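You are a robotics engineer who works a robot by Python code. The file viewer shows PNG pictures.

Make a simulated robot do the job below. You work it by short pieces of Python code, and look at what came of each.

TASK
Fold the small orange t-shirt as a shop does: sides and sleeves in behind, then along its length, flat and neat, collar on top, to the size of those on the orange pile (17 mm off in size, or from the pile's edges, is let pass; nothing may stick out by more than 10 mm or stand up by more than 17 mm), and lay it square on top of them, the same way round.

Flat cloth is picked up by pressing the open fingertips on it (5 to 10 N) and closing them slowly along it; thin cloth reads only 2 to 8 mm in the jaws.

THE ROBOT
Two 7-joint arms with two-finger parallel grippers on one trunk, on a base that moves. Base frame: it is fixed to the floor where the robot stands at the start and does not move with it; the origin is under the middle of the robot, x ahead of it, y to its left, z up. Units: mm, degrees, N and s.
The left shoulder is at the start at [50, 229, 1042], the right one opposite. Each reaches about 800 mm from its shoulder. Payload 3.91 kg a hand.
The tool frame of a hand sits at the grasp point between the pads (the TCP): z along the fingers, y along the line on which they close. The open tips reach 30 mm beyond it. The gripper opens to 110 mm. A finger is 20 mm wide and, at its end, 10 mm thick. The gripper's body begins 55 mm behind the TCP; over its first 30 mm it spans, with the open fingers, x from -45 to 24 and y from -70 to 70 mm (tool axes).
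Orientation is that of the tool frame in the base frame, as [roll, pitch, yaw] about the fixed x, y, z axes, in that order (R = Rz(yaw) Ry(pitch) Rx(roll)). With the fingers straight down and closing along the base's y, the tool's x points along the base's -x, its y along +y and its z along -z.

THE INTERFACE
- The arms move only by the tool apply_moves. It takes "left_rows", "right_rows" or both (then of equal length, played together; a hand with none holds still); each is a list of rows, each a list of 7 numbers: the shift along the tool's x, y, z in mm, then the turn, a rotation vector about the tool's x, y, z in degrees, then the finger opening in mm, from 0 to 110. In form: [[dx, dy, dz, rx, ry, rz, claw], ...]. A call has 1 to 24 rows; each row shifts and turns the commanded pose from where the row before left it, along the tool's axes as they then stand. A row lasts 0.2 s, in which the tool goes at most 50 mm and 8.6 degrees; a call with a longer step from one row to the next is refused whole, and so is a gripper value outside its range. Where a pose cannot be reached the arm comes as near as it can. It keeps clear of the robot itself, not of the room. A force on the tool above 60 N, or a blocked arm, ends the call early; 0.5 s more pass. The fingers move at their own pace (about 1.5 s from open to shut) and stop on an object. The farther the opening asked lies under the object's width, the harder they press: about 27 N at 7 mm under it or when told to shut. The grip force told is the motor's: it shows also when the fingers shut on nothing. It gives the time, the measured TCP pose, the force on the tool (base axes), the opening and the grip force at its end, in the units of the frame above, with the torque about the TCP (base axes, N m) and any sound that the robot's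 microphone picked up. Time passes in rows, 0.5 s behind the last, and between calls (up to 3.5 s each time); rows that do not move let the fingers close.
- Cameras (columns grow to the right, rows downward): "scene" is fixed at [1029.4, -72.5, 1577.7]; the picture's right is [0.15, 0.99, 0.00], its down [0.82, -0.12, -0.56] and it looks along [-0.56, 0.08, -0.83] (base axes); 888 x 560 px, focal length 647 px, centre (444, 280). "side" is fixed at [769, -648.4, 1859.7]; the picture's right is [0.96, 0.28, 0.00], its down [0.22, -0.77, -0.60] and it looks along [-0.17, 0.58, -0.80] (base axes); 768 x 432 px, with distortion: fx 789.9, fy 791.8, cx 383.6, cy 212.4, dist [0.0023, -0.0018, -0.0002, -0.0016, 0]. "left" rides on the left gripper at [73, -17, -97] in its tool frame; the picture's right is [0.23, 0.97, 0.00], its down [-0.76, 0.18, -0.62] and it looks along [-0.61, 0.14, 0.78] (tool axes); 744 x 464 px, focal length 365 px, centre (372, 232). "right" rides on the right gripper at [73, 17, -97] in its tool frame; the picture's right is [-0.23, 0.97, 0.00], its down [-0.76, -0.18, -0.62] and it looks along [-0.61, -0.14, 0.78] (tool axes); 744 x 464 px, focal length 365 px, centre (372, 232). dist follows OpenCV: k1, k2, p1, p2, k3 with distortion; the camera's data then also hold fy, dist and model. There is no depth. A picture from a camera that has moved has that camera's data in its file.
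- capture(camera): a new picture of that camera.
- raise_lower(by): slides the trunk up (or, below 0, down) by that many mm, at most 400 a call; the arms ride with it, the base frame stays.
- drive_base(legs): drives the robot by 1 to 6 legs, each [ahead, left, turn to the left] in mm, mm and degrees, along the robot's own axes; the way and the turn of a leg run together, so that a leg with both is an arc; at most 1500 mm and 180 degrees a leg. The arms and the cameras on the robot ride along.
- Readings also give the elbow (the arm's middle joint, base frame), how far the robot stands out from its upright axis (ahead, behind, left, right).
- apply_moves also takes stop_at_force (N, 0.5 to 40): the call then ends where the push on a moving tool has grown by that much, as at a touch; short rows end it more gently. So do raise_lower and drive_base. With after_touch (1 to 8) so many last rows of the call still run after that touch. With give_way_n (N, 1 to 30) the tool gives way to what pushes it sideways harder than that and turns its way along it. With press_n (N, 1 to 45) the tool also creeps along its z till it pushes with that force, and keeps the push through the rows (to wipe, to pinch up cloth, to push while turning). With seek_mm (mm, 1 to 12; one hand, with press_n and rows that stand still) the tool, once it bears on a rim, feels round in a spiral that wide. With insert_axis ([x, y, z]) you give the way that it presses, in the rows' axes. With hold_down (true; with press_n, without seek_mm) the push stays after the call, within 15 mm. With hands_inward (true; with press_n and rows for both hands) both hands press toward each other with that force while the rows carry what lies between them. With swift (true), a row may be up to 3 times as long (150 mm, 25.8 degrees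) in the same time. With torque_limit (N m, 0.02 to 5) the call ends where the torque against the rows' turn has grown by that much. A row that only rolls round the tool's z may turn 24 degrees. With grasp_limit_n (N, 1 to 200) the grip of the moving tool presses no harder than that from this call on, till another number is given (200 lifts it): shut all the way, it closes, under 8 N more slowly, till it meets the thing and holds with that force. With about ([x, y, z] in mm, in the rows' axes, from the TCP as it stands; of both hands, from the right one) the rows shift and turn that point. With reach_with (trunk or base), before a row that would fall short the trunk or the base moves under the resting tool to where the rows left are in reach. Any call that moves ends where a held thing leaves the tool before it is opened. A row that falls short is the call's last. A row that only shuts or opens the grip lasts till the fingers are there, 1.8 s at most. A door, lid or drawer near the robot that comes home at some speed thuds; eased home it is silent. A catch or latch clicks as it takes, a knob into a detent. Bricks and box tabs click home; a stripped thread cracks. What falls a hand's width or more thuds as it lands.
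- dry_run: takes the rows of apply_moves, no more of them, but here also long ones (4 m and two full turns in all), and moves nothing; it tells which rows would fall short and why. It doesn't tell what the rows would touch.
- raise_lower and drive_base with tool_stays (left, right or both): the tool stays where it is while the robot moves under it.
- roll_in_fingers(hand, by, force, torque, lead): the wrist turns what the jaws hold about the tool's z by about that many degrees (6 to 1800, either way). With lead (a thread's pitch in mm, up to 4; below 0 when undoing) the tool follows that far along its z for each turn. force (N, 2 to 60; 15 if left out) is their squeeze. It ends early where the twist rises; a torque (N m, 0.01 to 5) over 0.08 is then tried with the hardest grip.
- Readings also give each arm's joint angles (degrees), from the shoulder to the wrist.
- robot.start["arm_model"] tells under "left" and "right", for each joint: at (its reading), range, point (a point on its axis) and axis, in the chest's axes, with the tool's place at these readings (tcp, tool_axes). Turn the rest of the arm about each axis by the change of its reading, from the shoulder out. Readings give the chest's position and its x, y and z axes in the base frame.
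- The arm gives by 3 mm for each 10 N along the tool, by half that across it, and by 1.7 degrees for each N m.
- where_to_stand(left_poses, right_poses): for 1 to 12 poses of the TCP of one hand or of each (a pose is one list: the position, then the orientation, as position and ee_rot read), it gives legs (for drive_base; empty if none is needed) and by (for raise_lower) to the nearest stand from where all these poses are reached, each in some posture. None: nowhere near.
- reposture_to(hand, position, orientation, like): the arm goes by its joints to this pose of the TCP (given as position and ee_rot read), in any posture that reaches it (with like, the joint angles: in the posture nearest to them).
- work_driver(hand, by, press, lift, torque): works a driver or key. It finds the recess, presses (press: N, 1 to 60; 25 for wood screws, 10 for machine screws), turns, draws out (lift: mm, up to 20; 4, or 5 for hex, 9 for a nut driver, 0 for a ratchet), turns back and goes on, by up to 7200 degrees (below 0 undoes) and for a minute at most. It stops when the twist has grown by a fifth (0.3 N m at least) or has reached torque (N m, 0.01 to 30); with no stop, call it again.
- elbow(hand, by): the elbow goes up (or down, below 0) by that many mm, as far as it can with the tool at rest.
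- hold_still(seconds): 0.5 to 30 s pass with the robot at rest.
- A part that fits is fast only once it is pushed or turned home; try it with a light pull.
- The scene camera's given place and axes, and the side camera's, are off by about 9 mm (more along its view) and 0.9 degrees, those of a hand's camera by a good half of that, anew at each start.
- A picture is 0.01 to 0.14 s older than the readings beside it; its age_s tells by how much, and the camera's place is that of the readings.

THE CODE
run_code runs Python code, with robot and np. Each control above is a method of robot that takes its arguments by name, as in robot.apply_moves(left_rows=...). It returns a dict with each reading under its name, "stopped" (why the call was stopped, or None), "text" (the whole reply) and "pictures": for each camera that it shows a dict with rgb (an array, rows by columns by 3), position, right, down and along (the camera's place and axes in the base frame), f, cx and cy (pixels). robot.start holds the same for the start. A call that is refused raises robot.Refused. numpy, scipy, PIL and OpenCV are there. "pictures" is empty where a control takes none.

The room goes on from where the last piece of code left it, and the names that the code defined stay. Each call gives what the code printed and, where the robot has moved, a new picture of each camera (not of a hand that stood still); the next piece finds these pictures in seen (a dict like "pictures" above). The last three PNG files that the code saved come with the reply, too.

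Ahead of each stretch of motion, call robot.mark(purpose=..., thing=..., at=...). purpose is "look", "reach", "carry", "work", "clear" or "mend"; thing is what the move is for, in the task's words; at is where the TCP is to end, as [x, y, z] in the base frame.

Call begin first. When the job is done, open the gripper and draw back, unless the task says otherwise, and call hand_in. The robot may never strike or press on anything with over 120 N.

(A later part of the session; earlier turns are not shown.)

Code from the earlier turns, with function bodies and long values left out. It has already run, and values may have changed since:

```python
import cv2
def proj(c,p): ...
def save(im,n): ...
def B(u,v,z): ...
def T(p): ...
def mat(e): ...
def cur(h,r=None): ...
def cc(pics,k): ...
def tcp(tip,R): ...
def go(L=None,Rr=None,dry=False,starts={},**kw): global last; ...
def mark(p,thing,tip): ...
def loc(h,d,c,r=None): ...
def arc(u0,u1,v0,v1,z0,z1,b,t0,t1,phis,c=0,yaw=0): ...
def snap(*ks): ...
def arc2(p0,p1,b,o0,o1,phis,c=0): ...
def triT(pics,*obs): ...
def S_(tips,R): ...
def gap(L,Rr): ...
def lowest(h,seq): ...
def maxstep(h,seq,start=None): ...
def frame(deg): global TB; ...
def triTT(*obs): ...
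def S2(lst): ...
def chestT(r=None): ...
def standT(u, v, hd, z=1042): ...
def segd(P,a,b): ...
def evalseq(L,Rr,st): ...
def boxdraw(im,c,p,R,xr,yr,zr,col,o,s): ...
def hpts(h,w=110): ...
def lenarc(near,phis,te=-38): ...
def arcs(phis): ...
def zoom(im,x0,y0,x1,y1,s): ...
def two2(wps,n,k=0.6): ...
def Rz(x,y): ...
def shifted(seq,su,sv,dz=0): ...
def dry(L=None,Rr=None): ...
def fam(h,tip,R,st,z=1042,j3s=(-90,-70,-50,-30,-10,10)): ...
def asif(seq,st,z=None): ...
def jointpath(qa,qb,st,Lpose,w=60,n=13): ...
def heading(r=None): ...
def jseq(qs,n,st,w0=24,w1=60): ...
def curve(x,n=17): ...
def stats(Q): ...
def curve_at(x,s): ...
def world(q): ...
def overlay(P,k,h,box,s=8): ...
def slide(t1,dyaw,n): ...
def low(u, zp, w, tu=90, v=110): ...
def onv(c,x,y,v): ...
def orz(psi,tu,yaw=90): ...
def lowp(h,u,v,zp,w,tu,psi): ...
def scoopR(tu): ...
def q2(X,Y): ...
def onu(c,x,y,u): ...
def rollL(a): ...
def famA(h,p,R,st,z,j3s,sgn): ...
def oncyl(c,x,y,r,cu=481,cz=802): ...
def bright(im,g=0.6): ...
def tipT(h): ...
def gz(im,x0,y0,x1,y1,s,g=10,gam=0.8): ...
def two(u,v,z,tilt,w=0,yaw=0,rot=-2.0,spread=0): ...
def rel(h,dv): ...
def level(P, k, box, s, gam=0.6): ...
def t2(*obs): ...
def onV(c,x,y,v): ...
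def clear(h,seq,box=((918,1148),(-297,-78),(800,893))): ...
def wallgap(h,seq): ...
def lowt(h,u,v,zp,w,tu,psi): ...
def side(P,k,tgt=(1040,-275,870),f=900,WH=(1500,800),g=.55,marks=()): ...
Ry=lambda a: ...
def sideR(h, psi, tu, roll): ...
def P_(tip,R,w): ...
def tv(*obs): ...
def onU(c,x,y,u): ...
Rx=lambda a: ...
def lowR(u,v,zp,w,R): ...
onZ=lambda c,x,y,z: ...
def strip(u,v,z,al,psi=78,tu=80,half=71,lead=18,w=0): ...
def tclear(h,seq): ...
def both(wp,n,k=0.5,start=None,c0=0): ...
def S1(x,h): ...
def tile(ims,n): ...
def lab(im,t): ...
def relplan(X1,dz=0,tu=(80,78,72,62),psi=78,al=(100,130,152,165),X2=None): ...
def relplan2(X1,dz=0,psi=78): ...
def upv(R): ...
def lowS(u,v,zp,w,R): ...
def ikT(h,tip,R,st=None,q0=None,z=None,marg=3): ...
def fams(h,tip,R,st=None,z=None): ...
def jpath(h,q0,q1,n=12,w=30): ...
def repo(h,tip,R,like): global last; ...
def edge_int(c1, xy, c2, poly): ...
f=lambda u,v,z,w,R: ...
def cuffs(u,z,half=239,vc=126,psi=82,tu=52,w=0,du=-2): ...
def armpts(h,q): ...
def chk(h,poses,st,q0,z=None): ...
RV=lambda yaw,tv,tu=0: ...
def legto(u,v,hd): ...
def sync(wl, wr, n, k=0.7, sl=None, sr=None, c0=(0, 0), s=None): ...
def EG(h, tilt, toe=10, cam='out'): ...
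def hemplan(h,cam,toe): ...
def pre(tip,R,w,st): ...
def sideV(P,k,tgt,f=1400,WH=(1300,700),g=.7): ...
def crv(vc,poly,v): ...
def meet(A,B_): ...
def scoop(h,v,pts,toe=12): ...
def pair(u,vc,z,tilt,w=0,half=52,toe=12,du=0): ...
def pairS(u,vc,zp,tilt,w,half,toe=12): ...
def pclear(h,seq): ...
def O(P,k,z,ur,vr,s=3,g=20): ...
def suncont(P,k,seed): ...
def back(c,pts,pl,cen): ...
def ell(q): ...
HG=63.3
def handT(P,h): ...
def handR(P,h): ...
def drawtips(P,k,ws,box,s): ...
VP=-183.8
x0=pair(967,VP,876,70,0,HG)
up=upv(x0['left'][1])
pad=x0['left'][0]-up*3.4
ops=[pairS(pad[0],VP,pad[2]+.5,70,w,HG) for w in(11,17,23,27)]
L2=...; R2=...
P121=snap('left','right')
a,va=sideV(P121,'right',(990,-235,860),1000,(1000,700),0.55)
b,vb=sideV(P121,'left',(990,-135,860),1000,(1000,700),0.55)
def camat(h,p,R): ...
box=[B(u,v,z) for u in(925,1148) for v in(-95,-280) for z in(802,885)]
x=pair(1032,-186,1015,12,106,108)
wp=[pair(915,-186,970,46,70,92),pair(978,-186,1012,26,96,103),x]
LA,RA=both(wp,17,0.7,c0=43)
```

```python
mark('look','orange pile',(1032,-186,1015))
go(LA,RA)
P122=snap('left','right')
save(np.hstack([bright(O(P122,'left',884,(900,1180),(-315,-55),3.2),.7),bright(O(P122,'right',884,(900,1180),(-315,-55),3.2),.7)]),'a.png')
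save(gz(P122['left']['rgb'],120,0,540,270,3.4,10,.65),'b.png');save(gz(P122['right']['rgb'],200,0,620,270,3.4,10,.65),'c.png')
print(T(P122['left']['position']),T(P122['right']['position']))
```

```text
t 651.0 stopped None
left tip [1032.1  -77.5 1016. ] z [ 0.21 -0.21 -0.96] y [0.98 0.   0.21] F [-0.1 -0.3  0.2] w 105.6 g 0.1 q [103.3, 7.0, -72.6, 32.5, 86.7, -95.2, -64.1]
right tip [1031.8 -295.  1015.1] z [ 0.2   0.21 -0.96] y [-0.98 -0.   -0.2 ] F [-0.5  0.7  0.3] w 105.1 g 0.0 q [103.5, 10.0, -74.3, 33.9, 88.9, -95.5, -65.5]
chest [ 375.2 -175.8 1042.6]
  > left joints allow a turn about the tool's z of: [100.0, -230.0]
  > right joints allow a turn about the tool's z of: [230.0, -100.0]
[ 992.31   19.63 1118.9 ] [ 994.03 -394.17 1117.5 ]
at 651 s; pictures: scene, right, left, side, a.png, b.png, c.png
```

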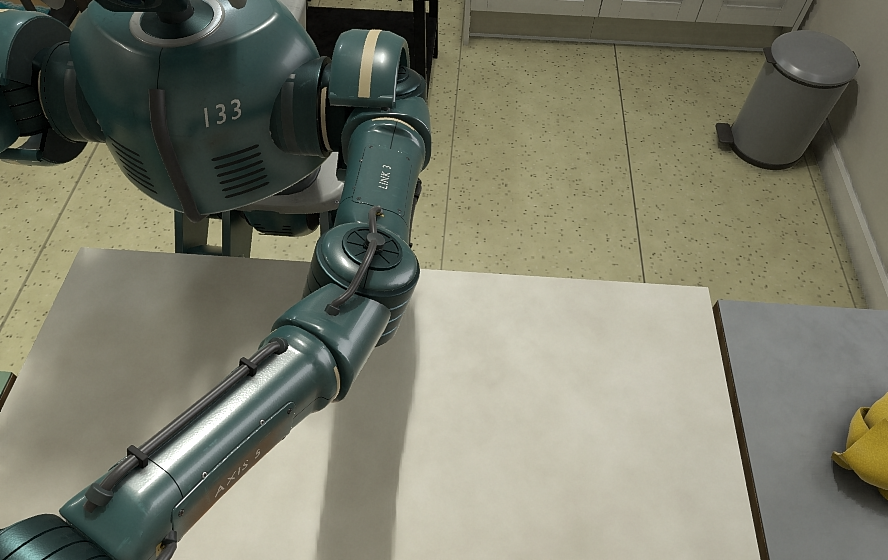

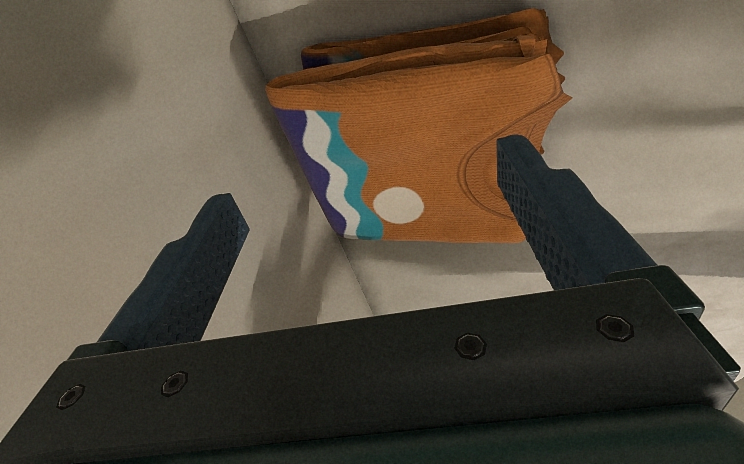

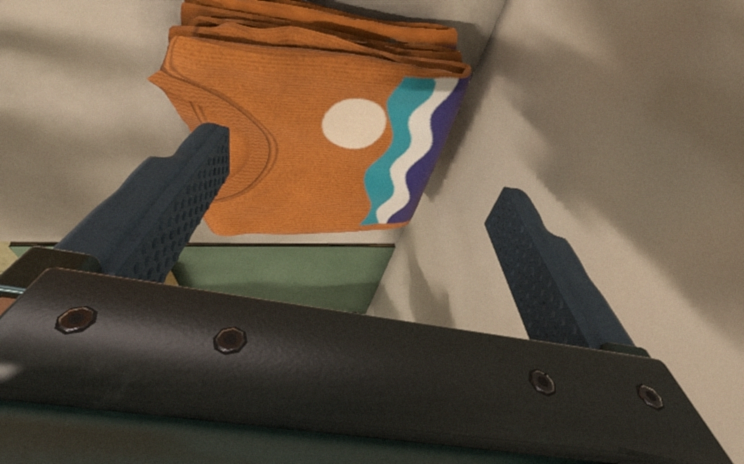

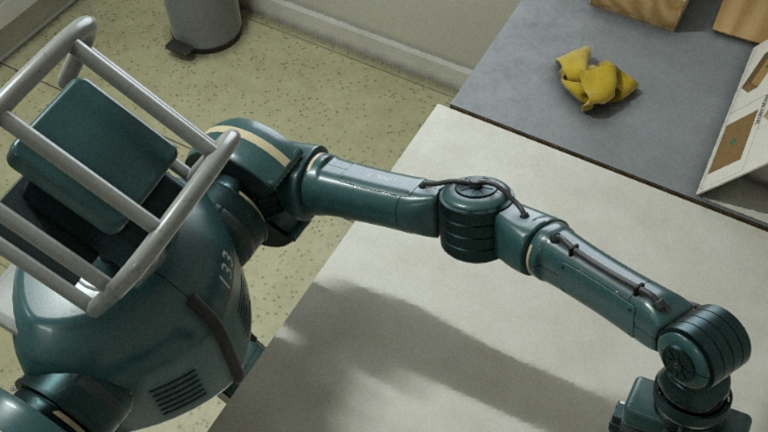

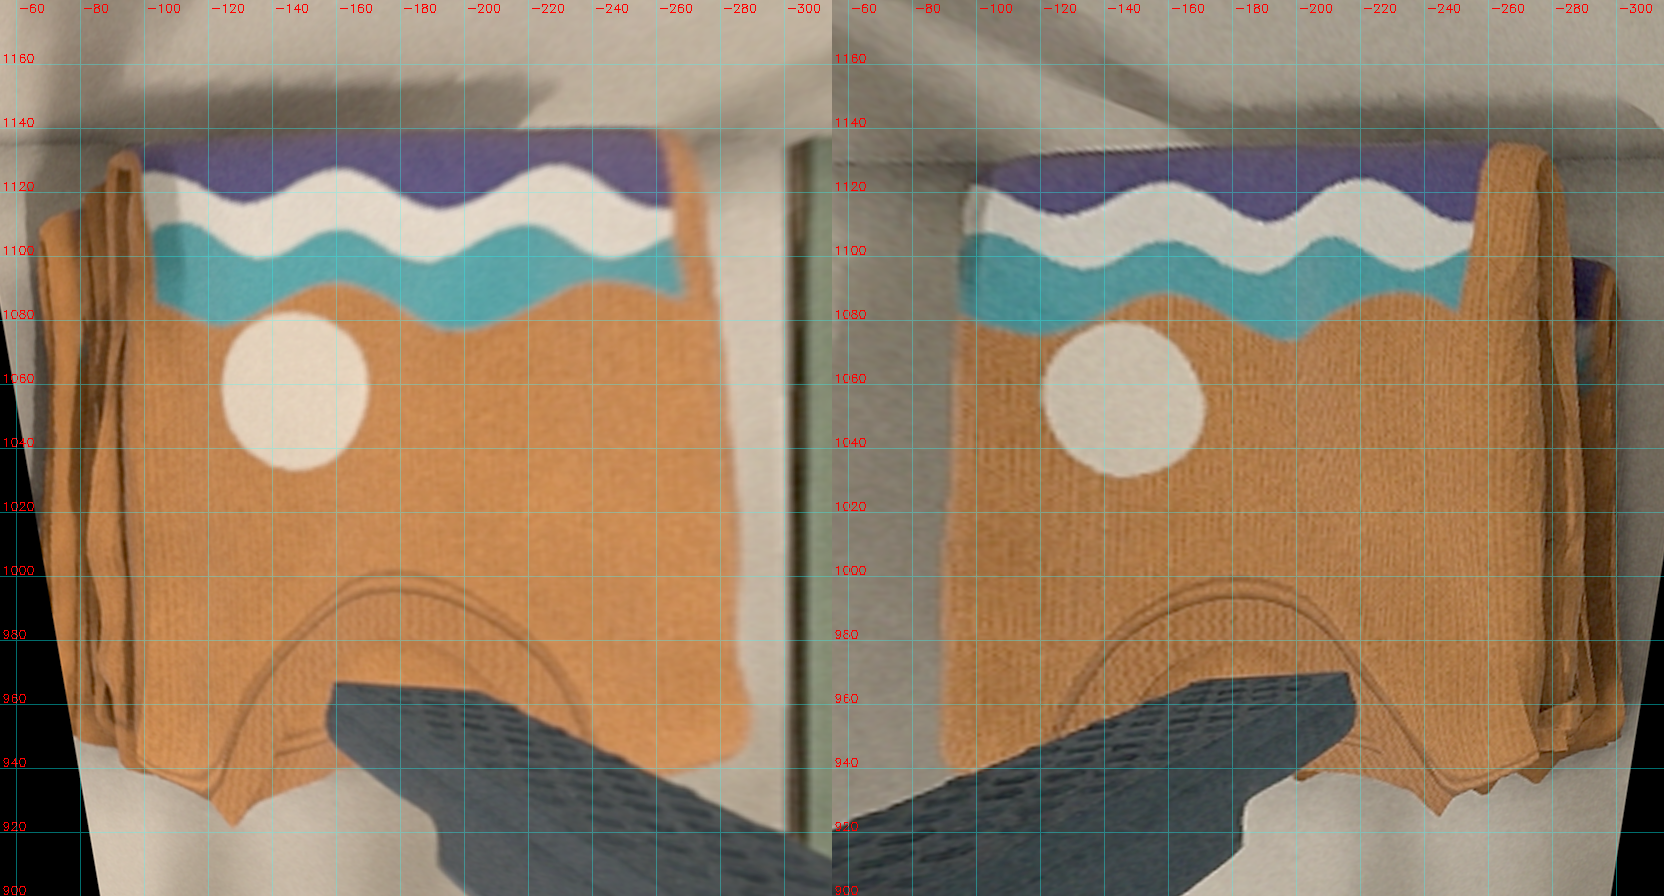

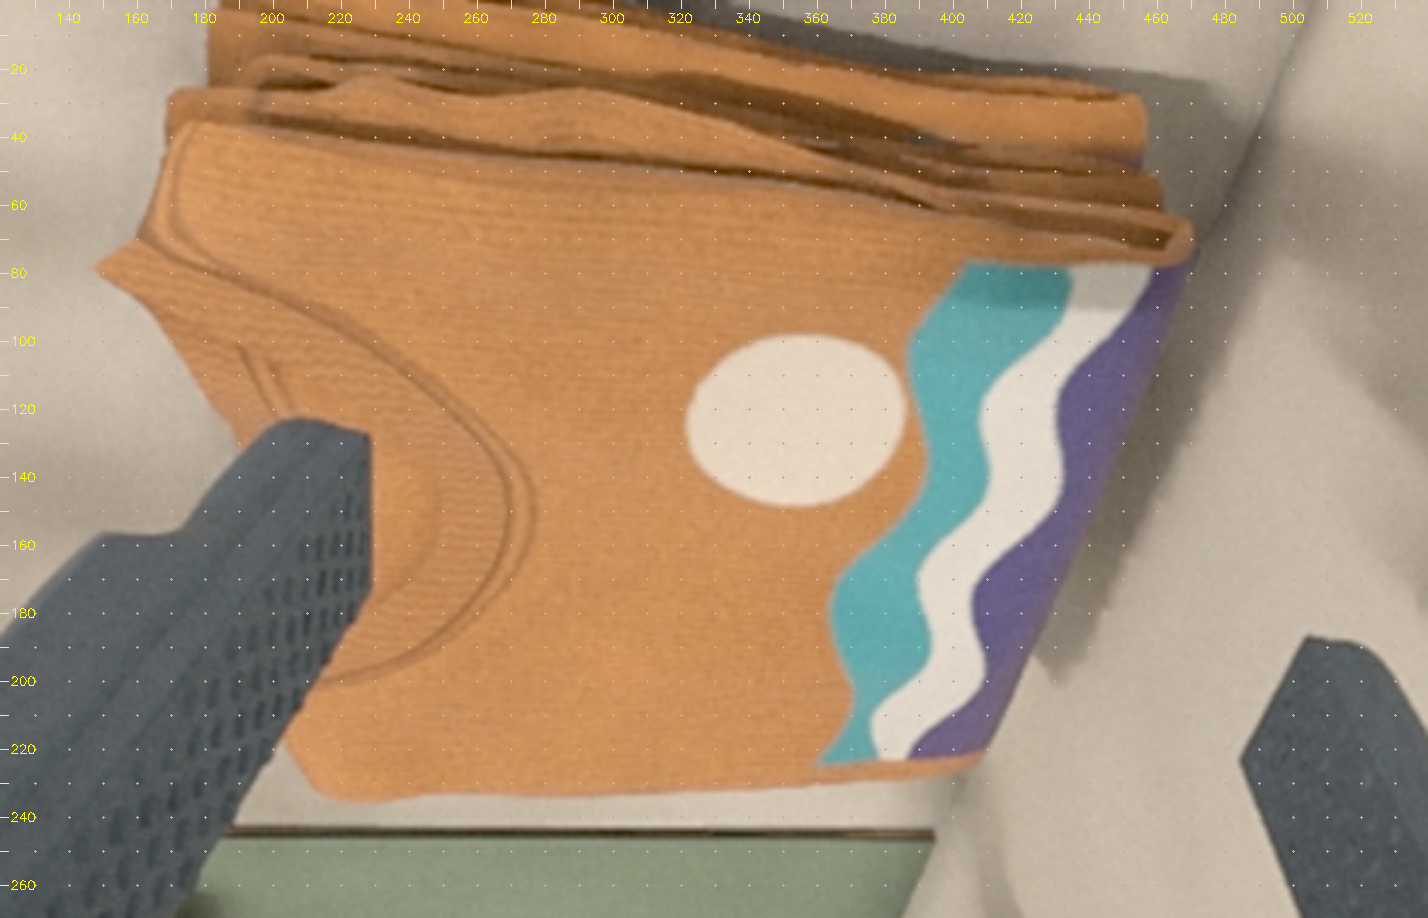

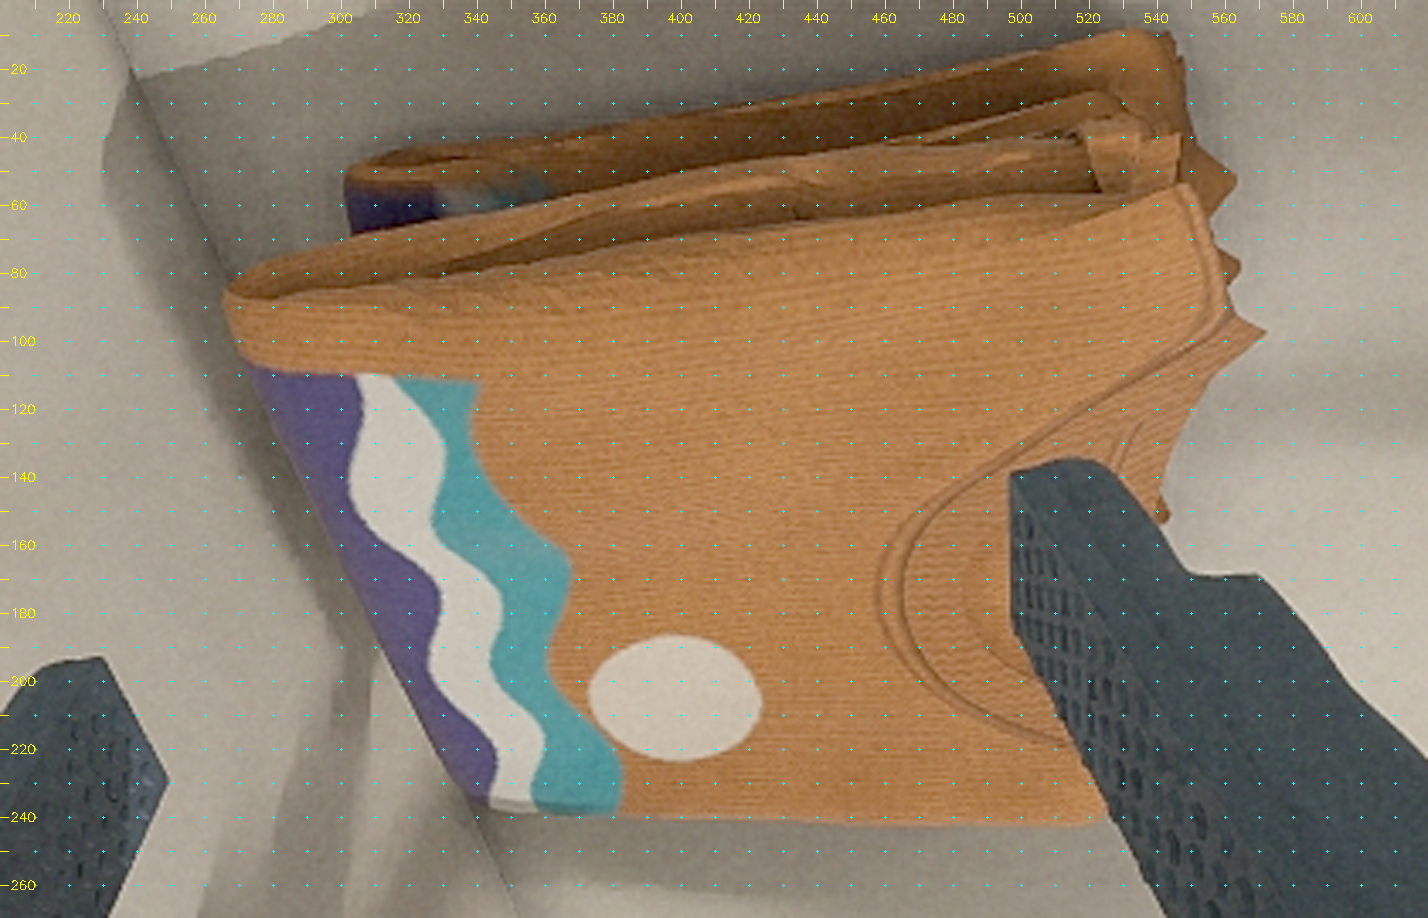

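```python
a,vA=sideV(P121,'left',(1020,-97,866),2600,(1400,800),0.55)
def grid(im,step=50):
    im=im.copy()
    for x in range(0,im.shape[1],step):
        for y in range(0,im.shape[0],step): cv2.circle(im,(x,y),1,(0,255,255),-1)
        if x%100==0: cv2.putText(im,str(x),(x-12,14),0,.42,(255,255,0),1)
    for y in range(0,im.shape[0],100): cv2.putText(im,str(y),(2,y+4),0,.42,(255,255,0),1)
    return im
cL=cc(P122,'left')
edge=[(171,27),(178,25),(195,27),(215,26),(228,22.5),(240,24),(258,28),(275,27),(292,25.5),(305,27.5),(325,33),(350,41),(375,50),(400,58),(430,59.5),(460,62.5)]
im=grid(a)
for z,col in((858,(255,0,0)),(864,(0,255,0)),(870,(0,0,255))):
    q=[B(*onZ(cL,x,y,z)) for x,y in edge];print(z,[onZ(cL,x,y,z)[:2].tolist() for x,y in edge])
    cv2.polylines(im,[proj(vA,q).astype(np.int32)],False,col,1)
save(im,'a.png');save(gz(P122['left']['rgb'],150,0,480,90,5,10,.6),'b.png')
```

```text
858 [[934.9, -105.9], [939.2, -104.0], [949.1, -103.7], [961.2, -101.1], [969.2, -97.7], [976.5, -97.4], [987.6, -98.2], [998.3, -95.8], [1009.1, -93.1], [1017.6, -93.1], [1031.2, -94.5], [1049.1, -97.2], [1068.1, -100.7], [1088.2, -103.7], [1111.6, -101.4], [1136.3, -100.2]]
864 [[936.3, -103.1], [940.6, -101.2], [950.2, -100.8], [962.0, -98.4], [969.9, -95.0], [977.0, -94.8], [987.8, -95.5], [998.3, -93.2], [1008.8, -90.6], [1017.1, -90.5], [1030.4, -91.9], [1047.9, -94.5], [1066.5, -97.9], [1086.1, -100.9], [1108.9, -98.7], [1133.1, -97.5]]
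870 [[937.8, -100.2], [941.9, -98.4], [951.3, -98.0], [962.8, -95.6], [970.5, -92.3], [977.4, -92.1], [988.0, -92.8], [998.2, -90.6], [1008.5, -88.0], [1016.6, -87.9], [1029.6, -89.3], [1046.6, -91.8], [1064.8, -95.2], [1083.9, -98.0], [1106.2, -95.9], [1129.8, -94.7]]
at 651 s; pictures: a.png, b.png
```

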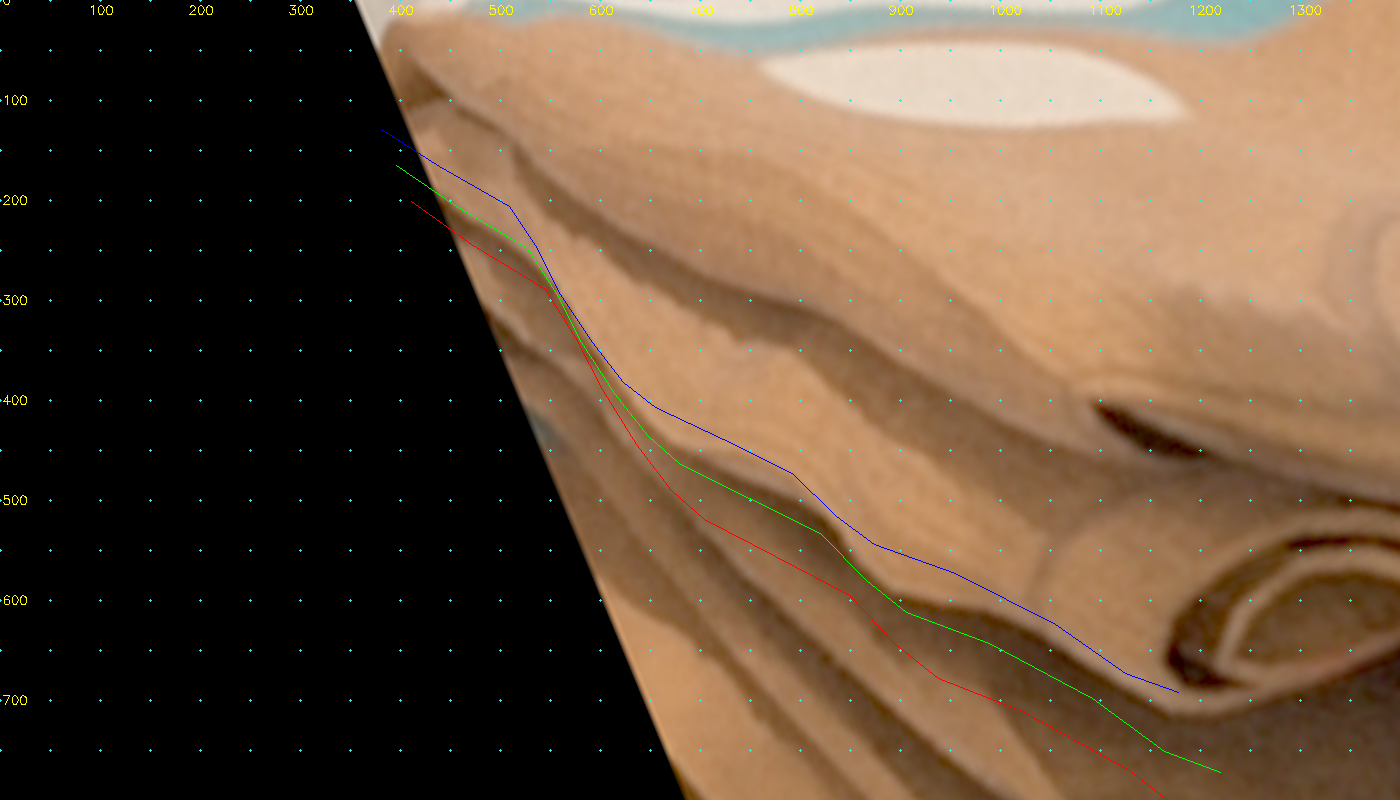

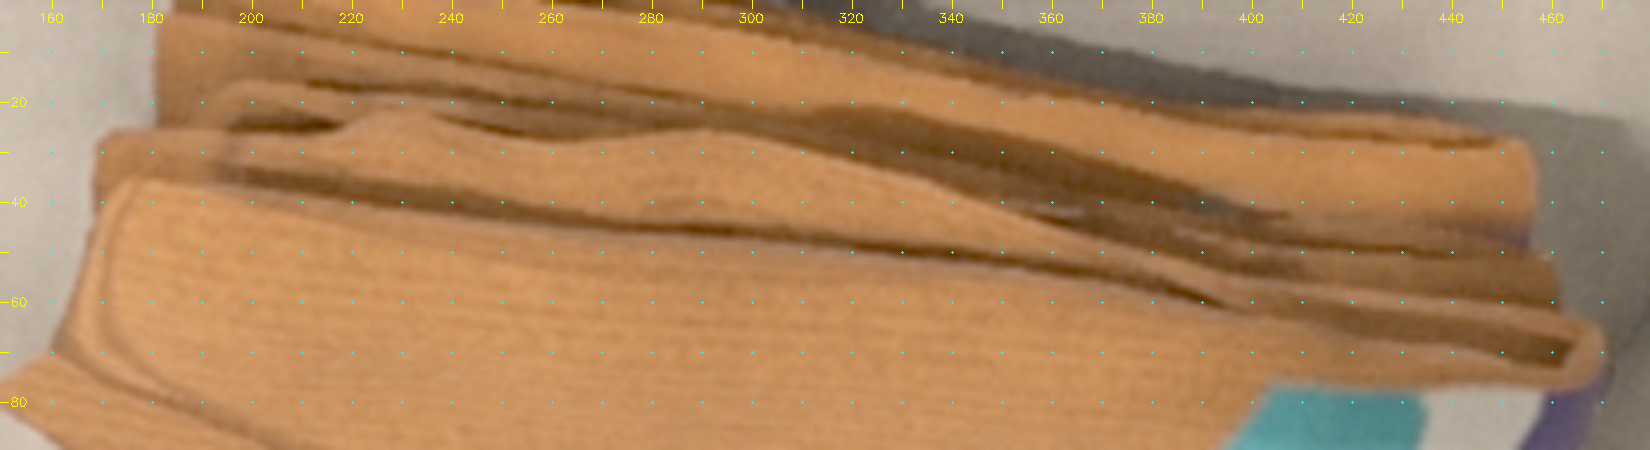

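```python
cR=cc(P122,'right')
print('L mine hem',onZ(cL,296,25.5,867),'mine top half',onZ(cL,296,47,877),'pile top',onZ(cL,200,16.5,857),onZ(cL,290,22,856),'pile 2nd',onZ(cL,290,19,826))
print('R mine hem',[onZ(cR,x,y,863) for x,y in((300,70),(400,55),(440,45.5),(480,42.5),(520,39))])
print('R mine top half',[onZ(cR,x,y,876) for x,y in((330,81),(420,67),(500,58),(549,54))])
print('R pile',onZ(cR,527,34,853),onZ(cR,524,26.5,835),onZ(cR,533,8.5,805),onZ(cR,330,42,805))
print('tips mine',onZ(cL,148,78,874),onZ(cR,572,97,868),'pile tips',onZ(cR,565,78,842),onZ(cR,563,52,803))
print('far mine',onZ(cL,471,68,876),onZ(cR,265,87,873),onZ(cL,445,130,880),onZ(cR,300,165,877),'far pile',onZ(cL,461,55,853),onZ(cL,457,32,812),onZ(cR,301.5,52,810))
a,va=sideV(P121,'right',(1040,-200,880),1800,(1300,400),0.55);b,vb=sideV(P121,'left',(1040,-170,880),1800,(1300,400),0.55)
save(np.vstack([b,a]),'a.png')
```

```text
L mine hem [1011.2  -88.9  867. ] mine top half [1011.4  -97.7  877. ] pile top [952.7 -97.2 857. ] [1007.8  -92.   856. ] pile 2nd [1009.1 -102.6  826. ]
R mine hem [array([1112.3, -275.8,  863. ]), array([1035.8, -277. ,  863. ]), array([1008.1, -279.7,  863. ]), array([ 982.4, -278.1,  863. ]), array([ 957.7, -276.8,  863. ])]
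R mine top half [array([1086.5, -271.2,  876. ]), array([1021.3, -273.2,  876. ]), array([ 970.3, -272.6,  876. ]), array([ 941.5, -271.3,  876. ])]
R pile [ 952.4 -274.8  853. ] [ 952.3 -272.   835. ] [ 943.3 -270.9  805. ] [1104.3 -269.1  805. ]
tips mine [ 919.  -133.4  874. ] [ 920.5 -234.5  868. ] pile tips [ 921.  -234.2  842. ] [ 916.6 -234.1  803. ]
far mine [1136.8  -94.7  876. ] [1140.4 -271.2  873. ] [1136.1 -146.7  880. ] [1138.8 -196.5  877. ] far pile [1137.3  -96.7  853. ] [1147.2  -96.4  812. ] [1130.5 -266.4  810. ]
at 651 s; pictures: a.png
```

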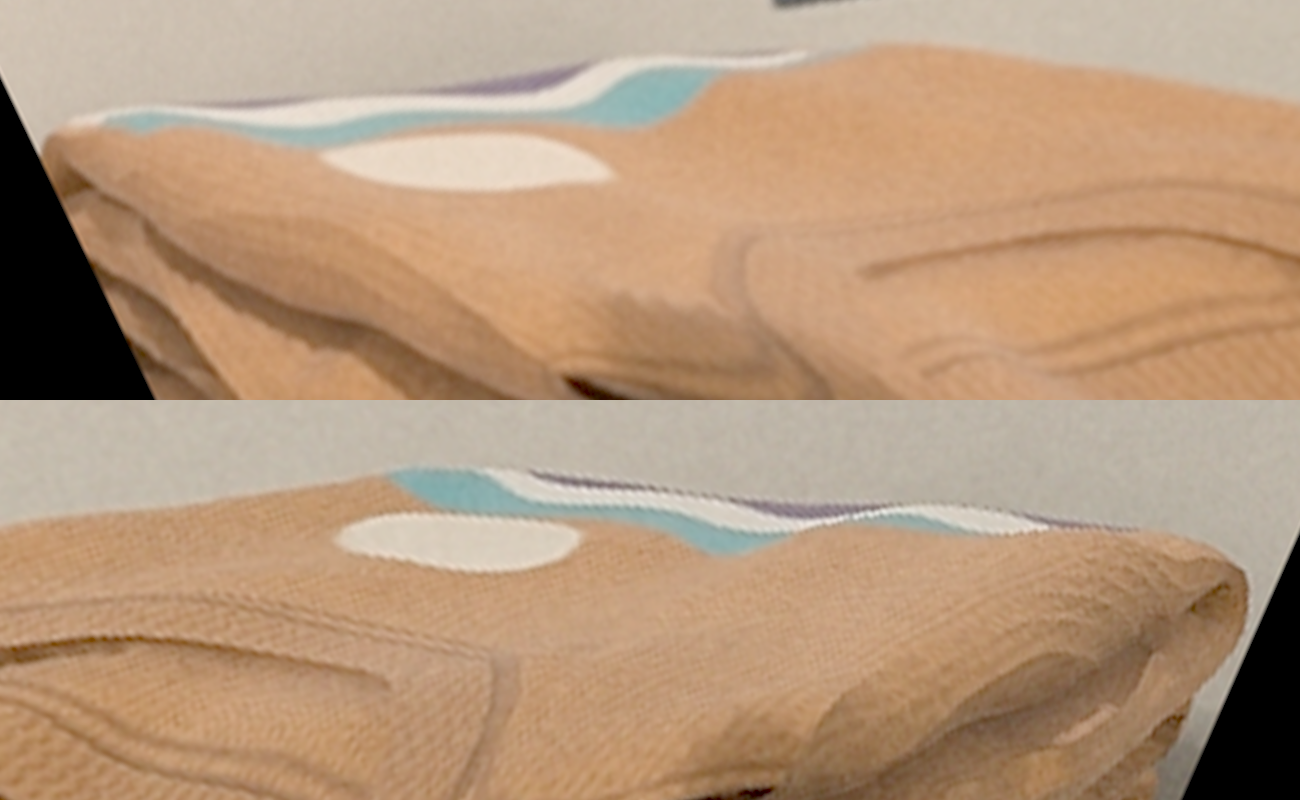

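```python
print('ridge',[onV(vb,900,45,v) for v in(-245,-255)],'left ridge',[onV(va,410,68,v) for v in(-105,-115)],'sun',tv((vb,468,162),(va,458,142)))
wp=[pair(830,-180,1030,22,104,135)]
LA,RA=both(wp,10,0.7,c0=105)
mark('clear','small orange t-shirt',(830,-180,1030))
go(LA,RA)
P123=snap('left','right')
```

```text
ridge [array([1063.7, -245. ,  897.3]), array([1075. , -255. ,  895.2])] left ridge [array([1090. , -105. ,  889.3]), array([1078.4, -115. ,  891.4])] sun (array([1057.1, -145.3,  884.1]), [2.2, 2.2])
t 653.4 stopped None
left tip [ 829.9  -44.7 1030.2] z [ 0.37 -0.2  -0.91] y [0.93 0.   0.37] F [ 0.1 -0.1  0.1] w 105.6 g 0.1 q [101.9, 43.4, -67.4, 110.9, 93.4, -96.4, -23.2]
right tip [ 830.3 -314.2 1028.5] z [ 0.37  0.21 -0.9 ] y [-0.92  0.   -0.38] F [-0.7  0.3  0.5] w 105.1 g 0.1 q [103.2, 45.9, -69.4, 111.9, 94.3, -94.3, -24.1]
chest [ 375.2 -175.9 1041. ]
  > left joints allow a turn about the tool's z of: [140.0, -190.0]
  > right joints allow a turn about the tool's z of: [190.0, -140.0]
at 653 s; pictures: scene, right, left, side
```

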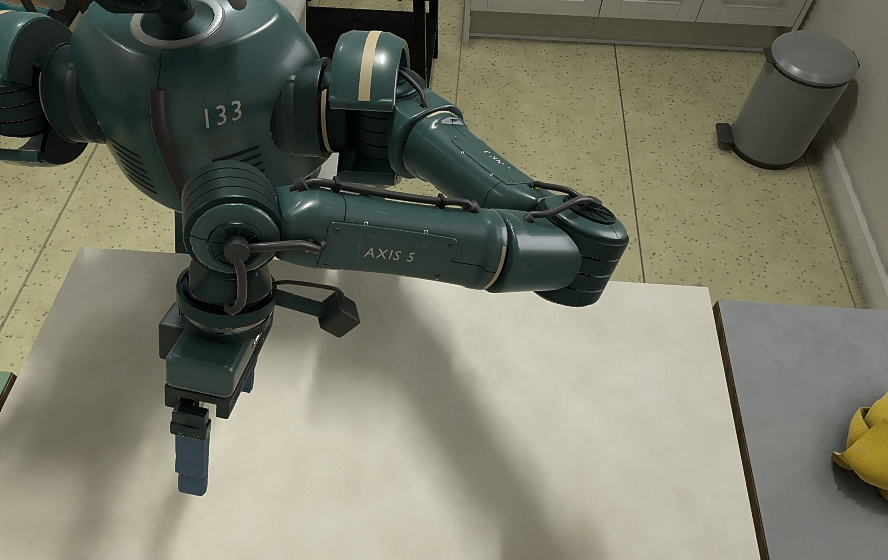

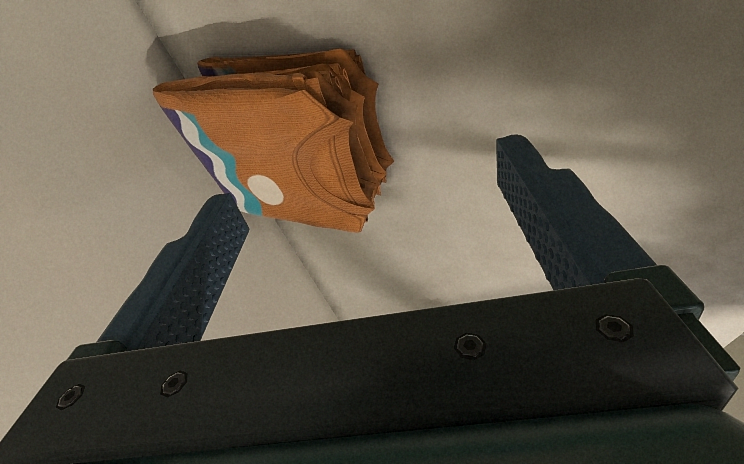

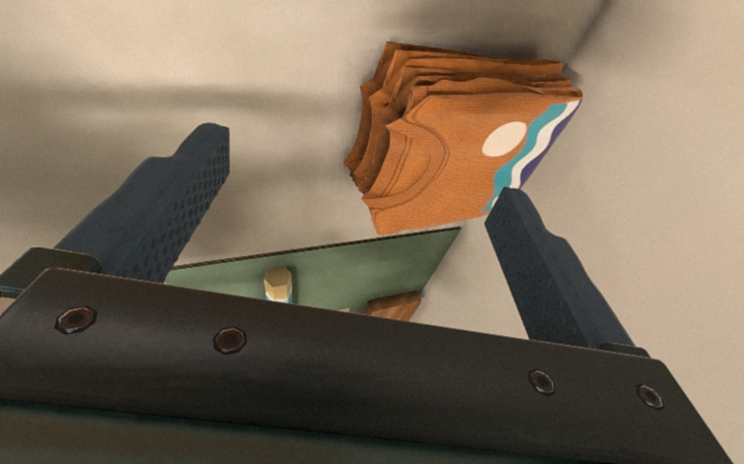

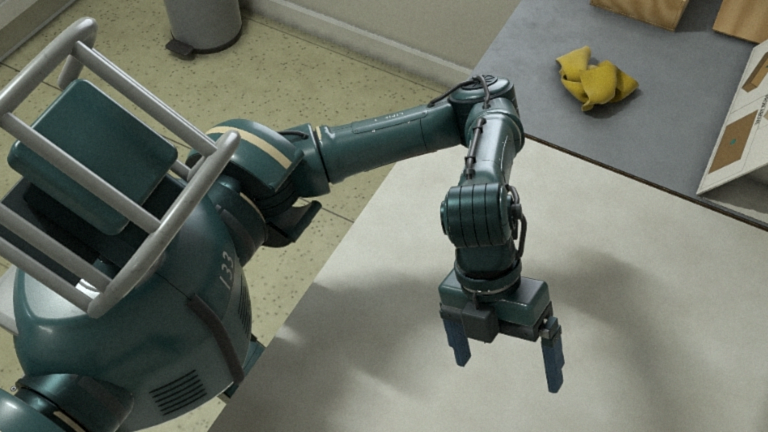

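```python
a,va=sideV(P123,'right',(1020,-190,850),1500,(950,750),0.6);b,vb=sideV(P123,'left',(1020,-180,850),1500,(950,750),0.6)
save(np.hstack([b,a]),'a.png')
print('teal right corner',tv((cc(P122,'right'),340.5,112),(cc(P122,'left'),360,224.5)),'sun',tv((cc(P122,'right'),398.5,205),(cc(P122,'left'),354,123),(cc(P123,'right'),265.5,190),(cc(P123,'left'),504,138.5)))
```

```text
teal right corner (array([1081.3, -255.7,  893.4]), [2.2, 2.2]) sun (array([1055.9, -145.6,  884.7]), [2.2, 1.7, 1.2, 1.4])
at 653 s; pictures: a.png
```

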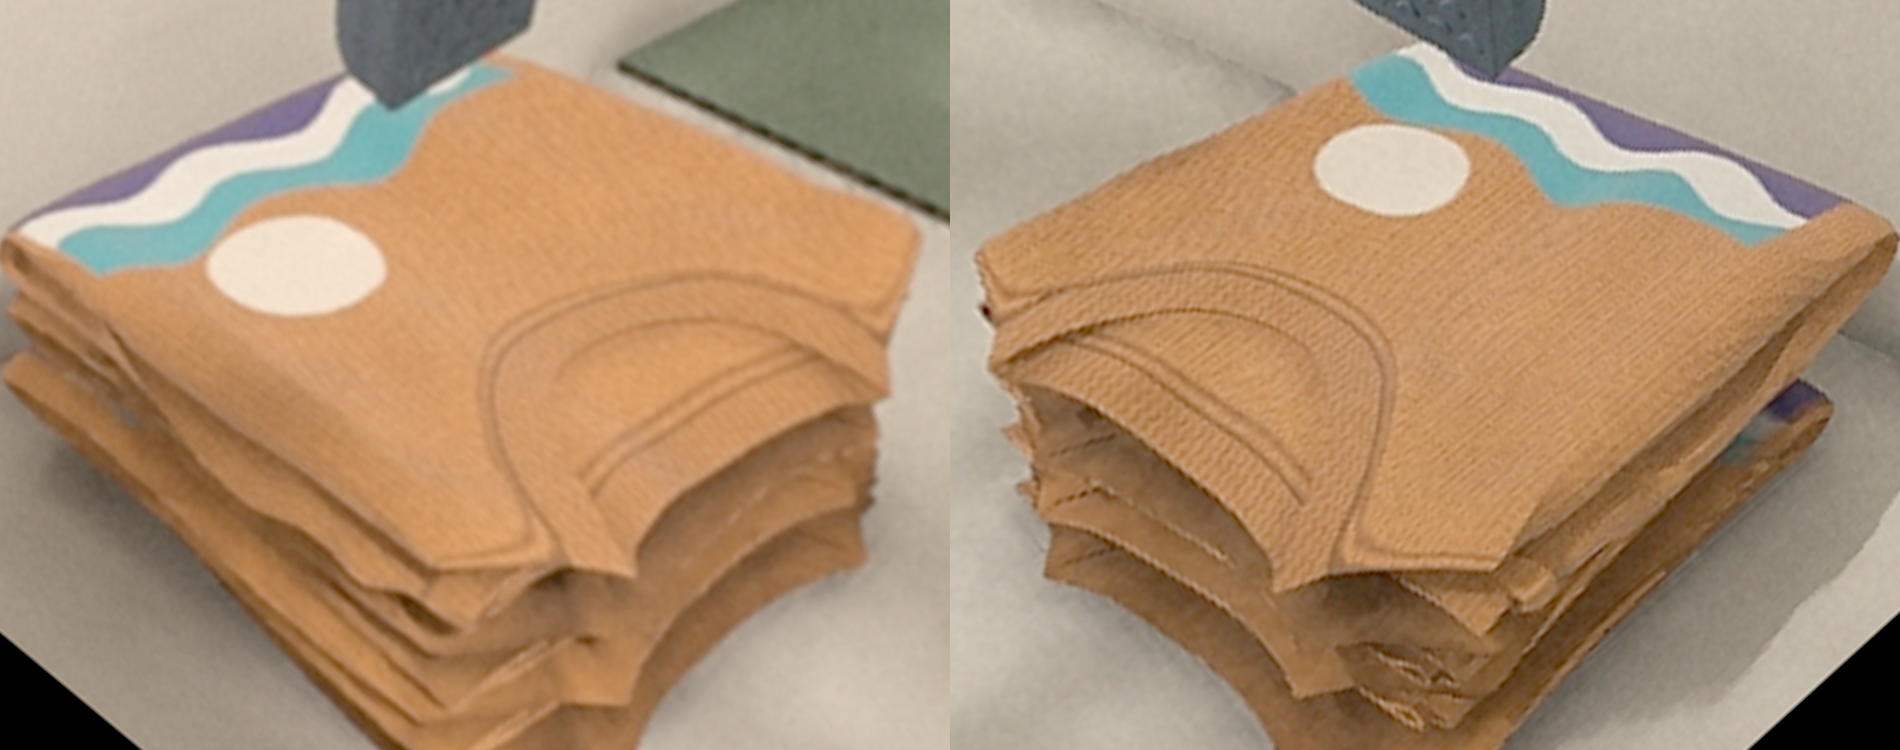

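Request:
hand_in()

```text
Handed in.
```

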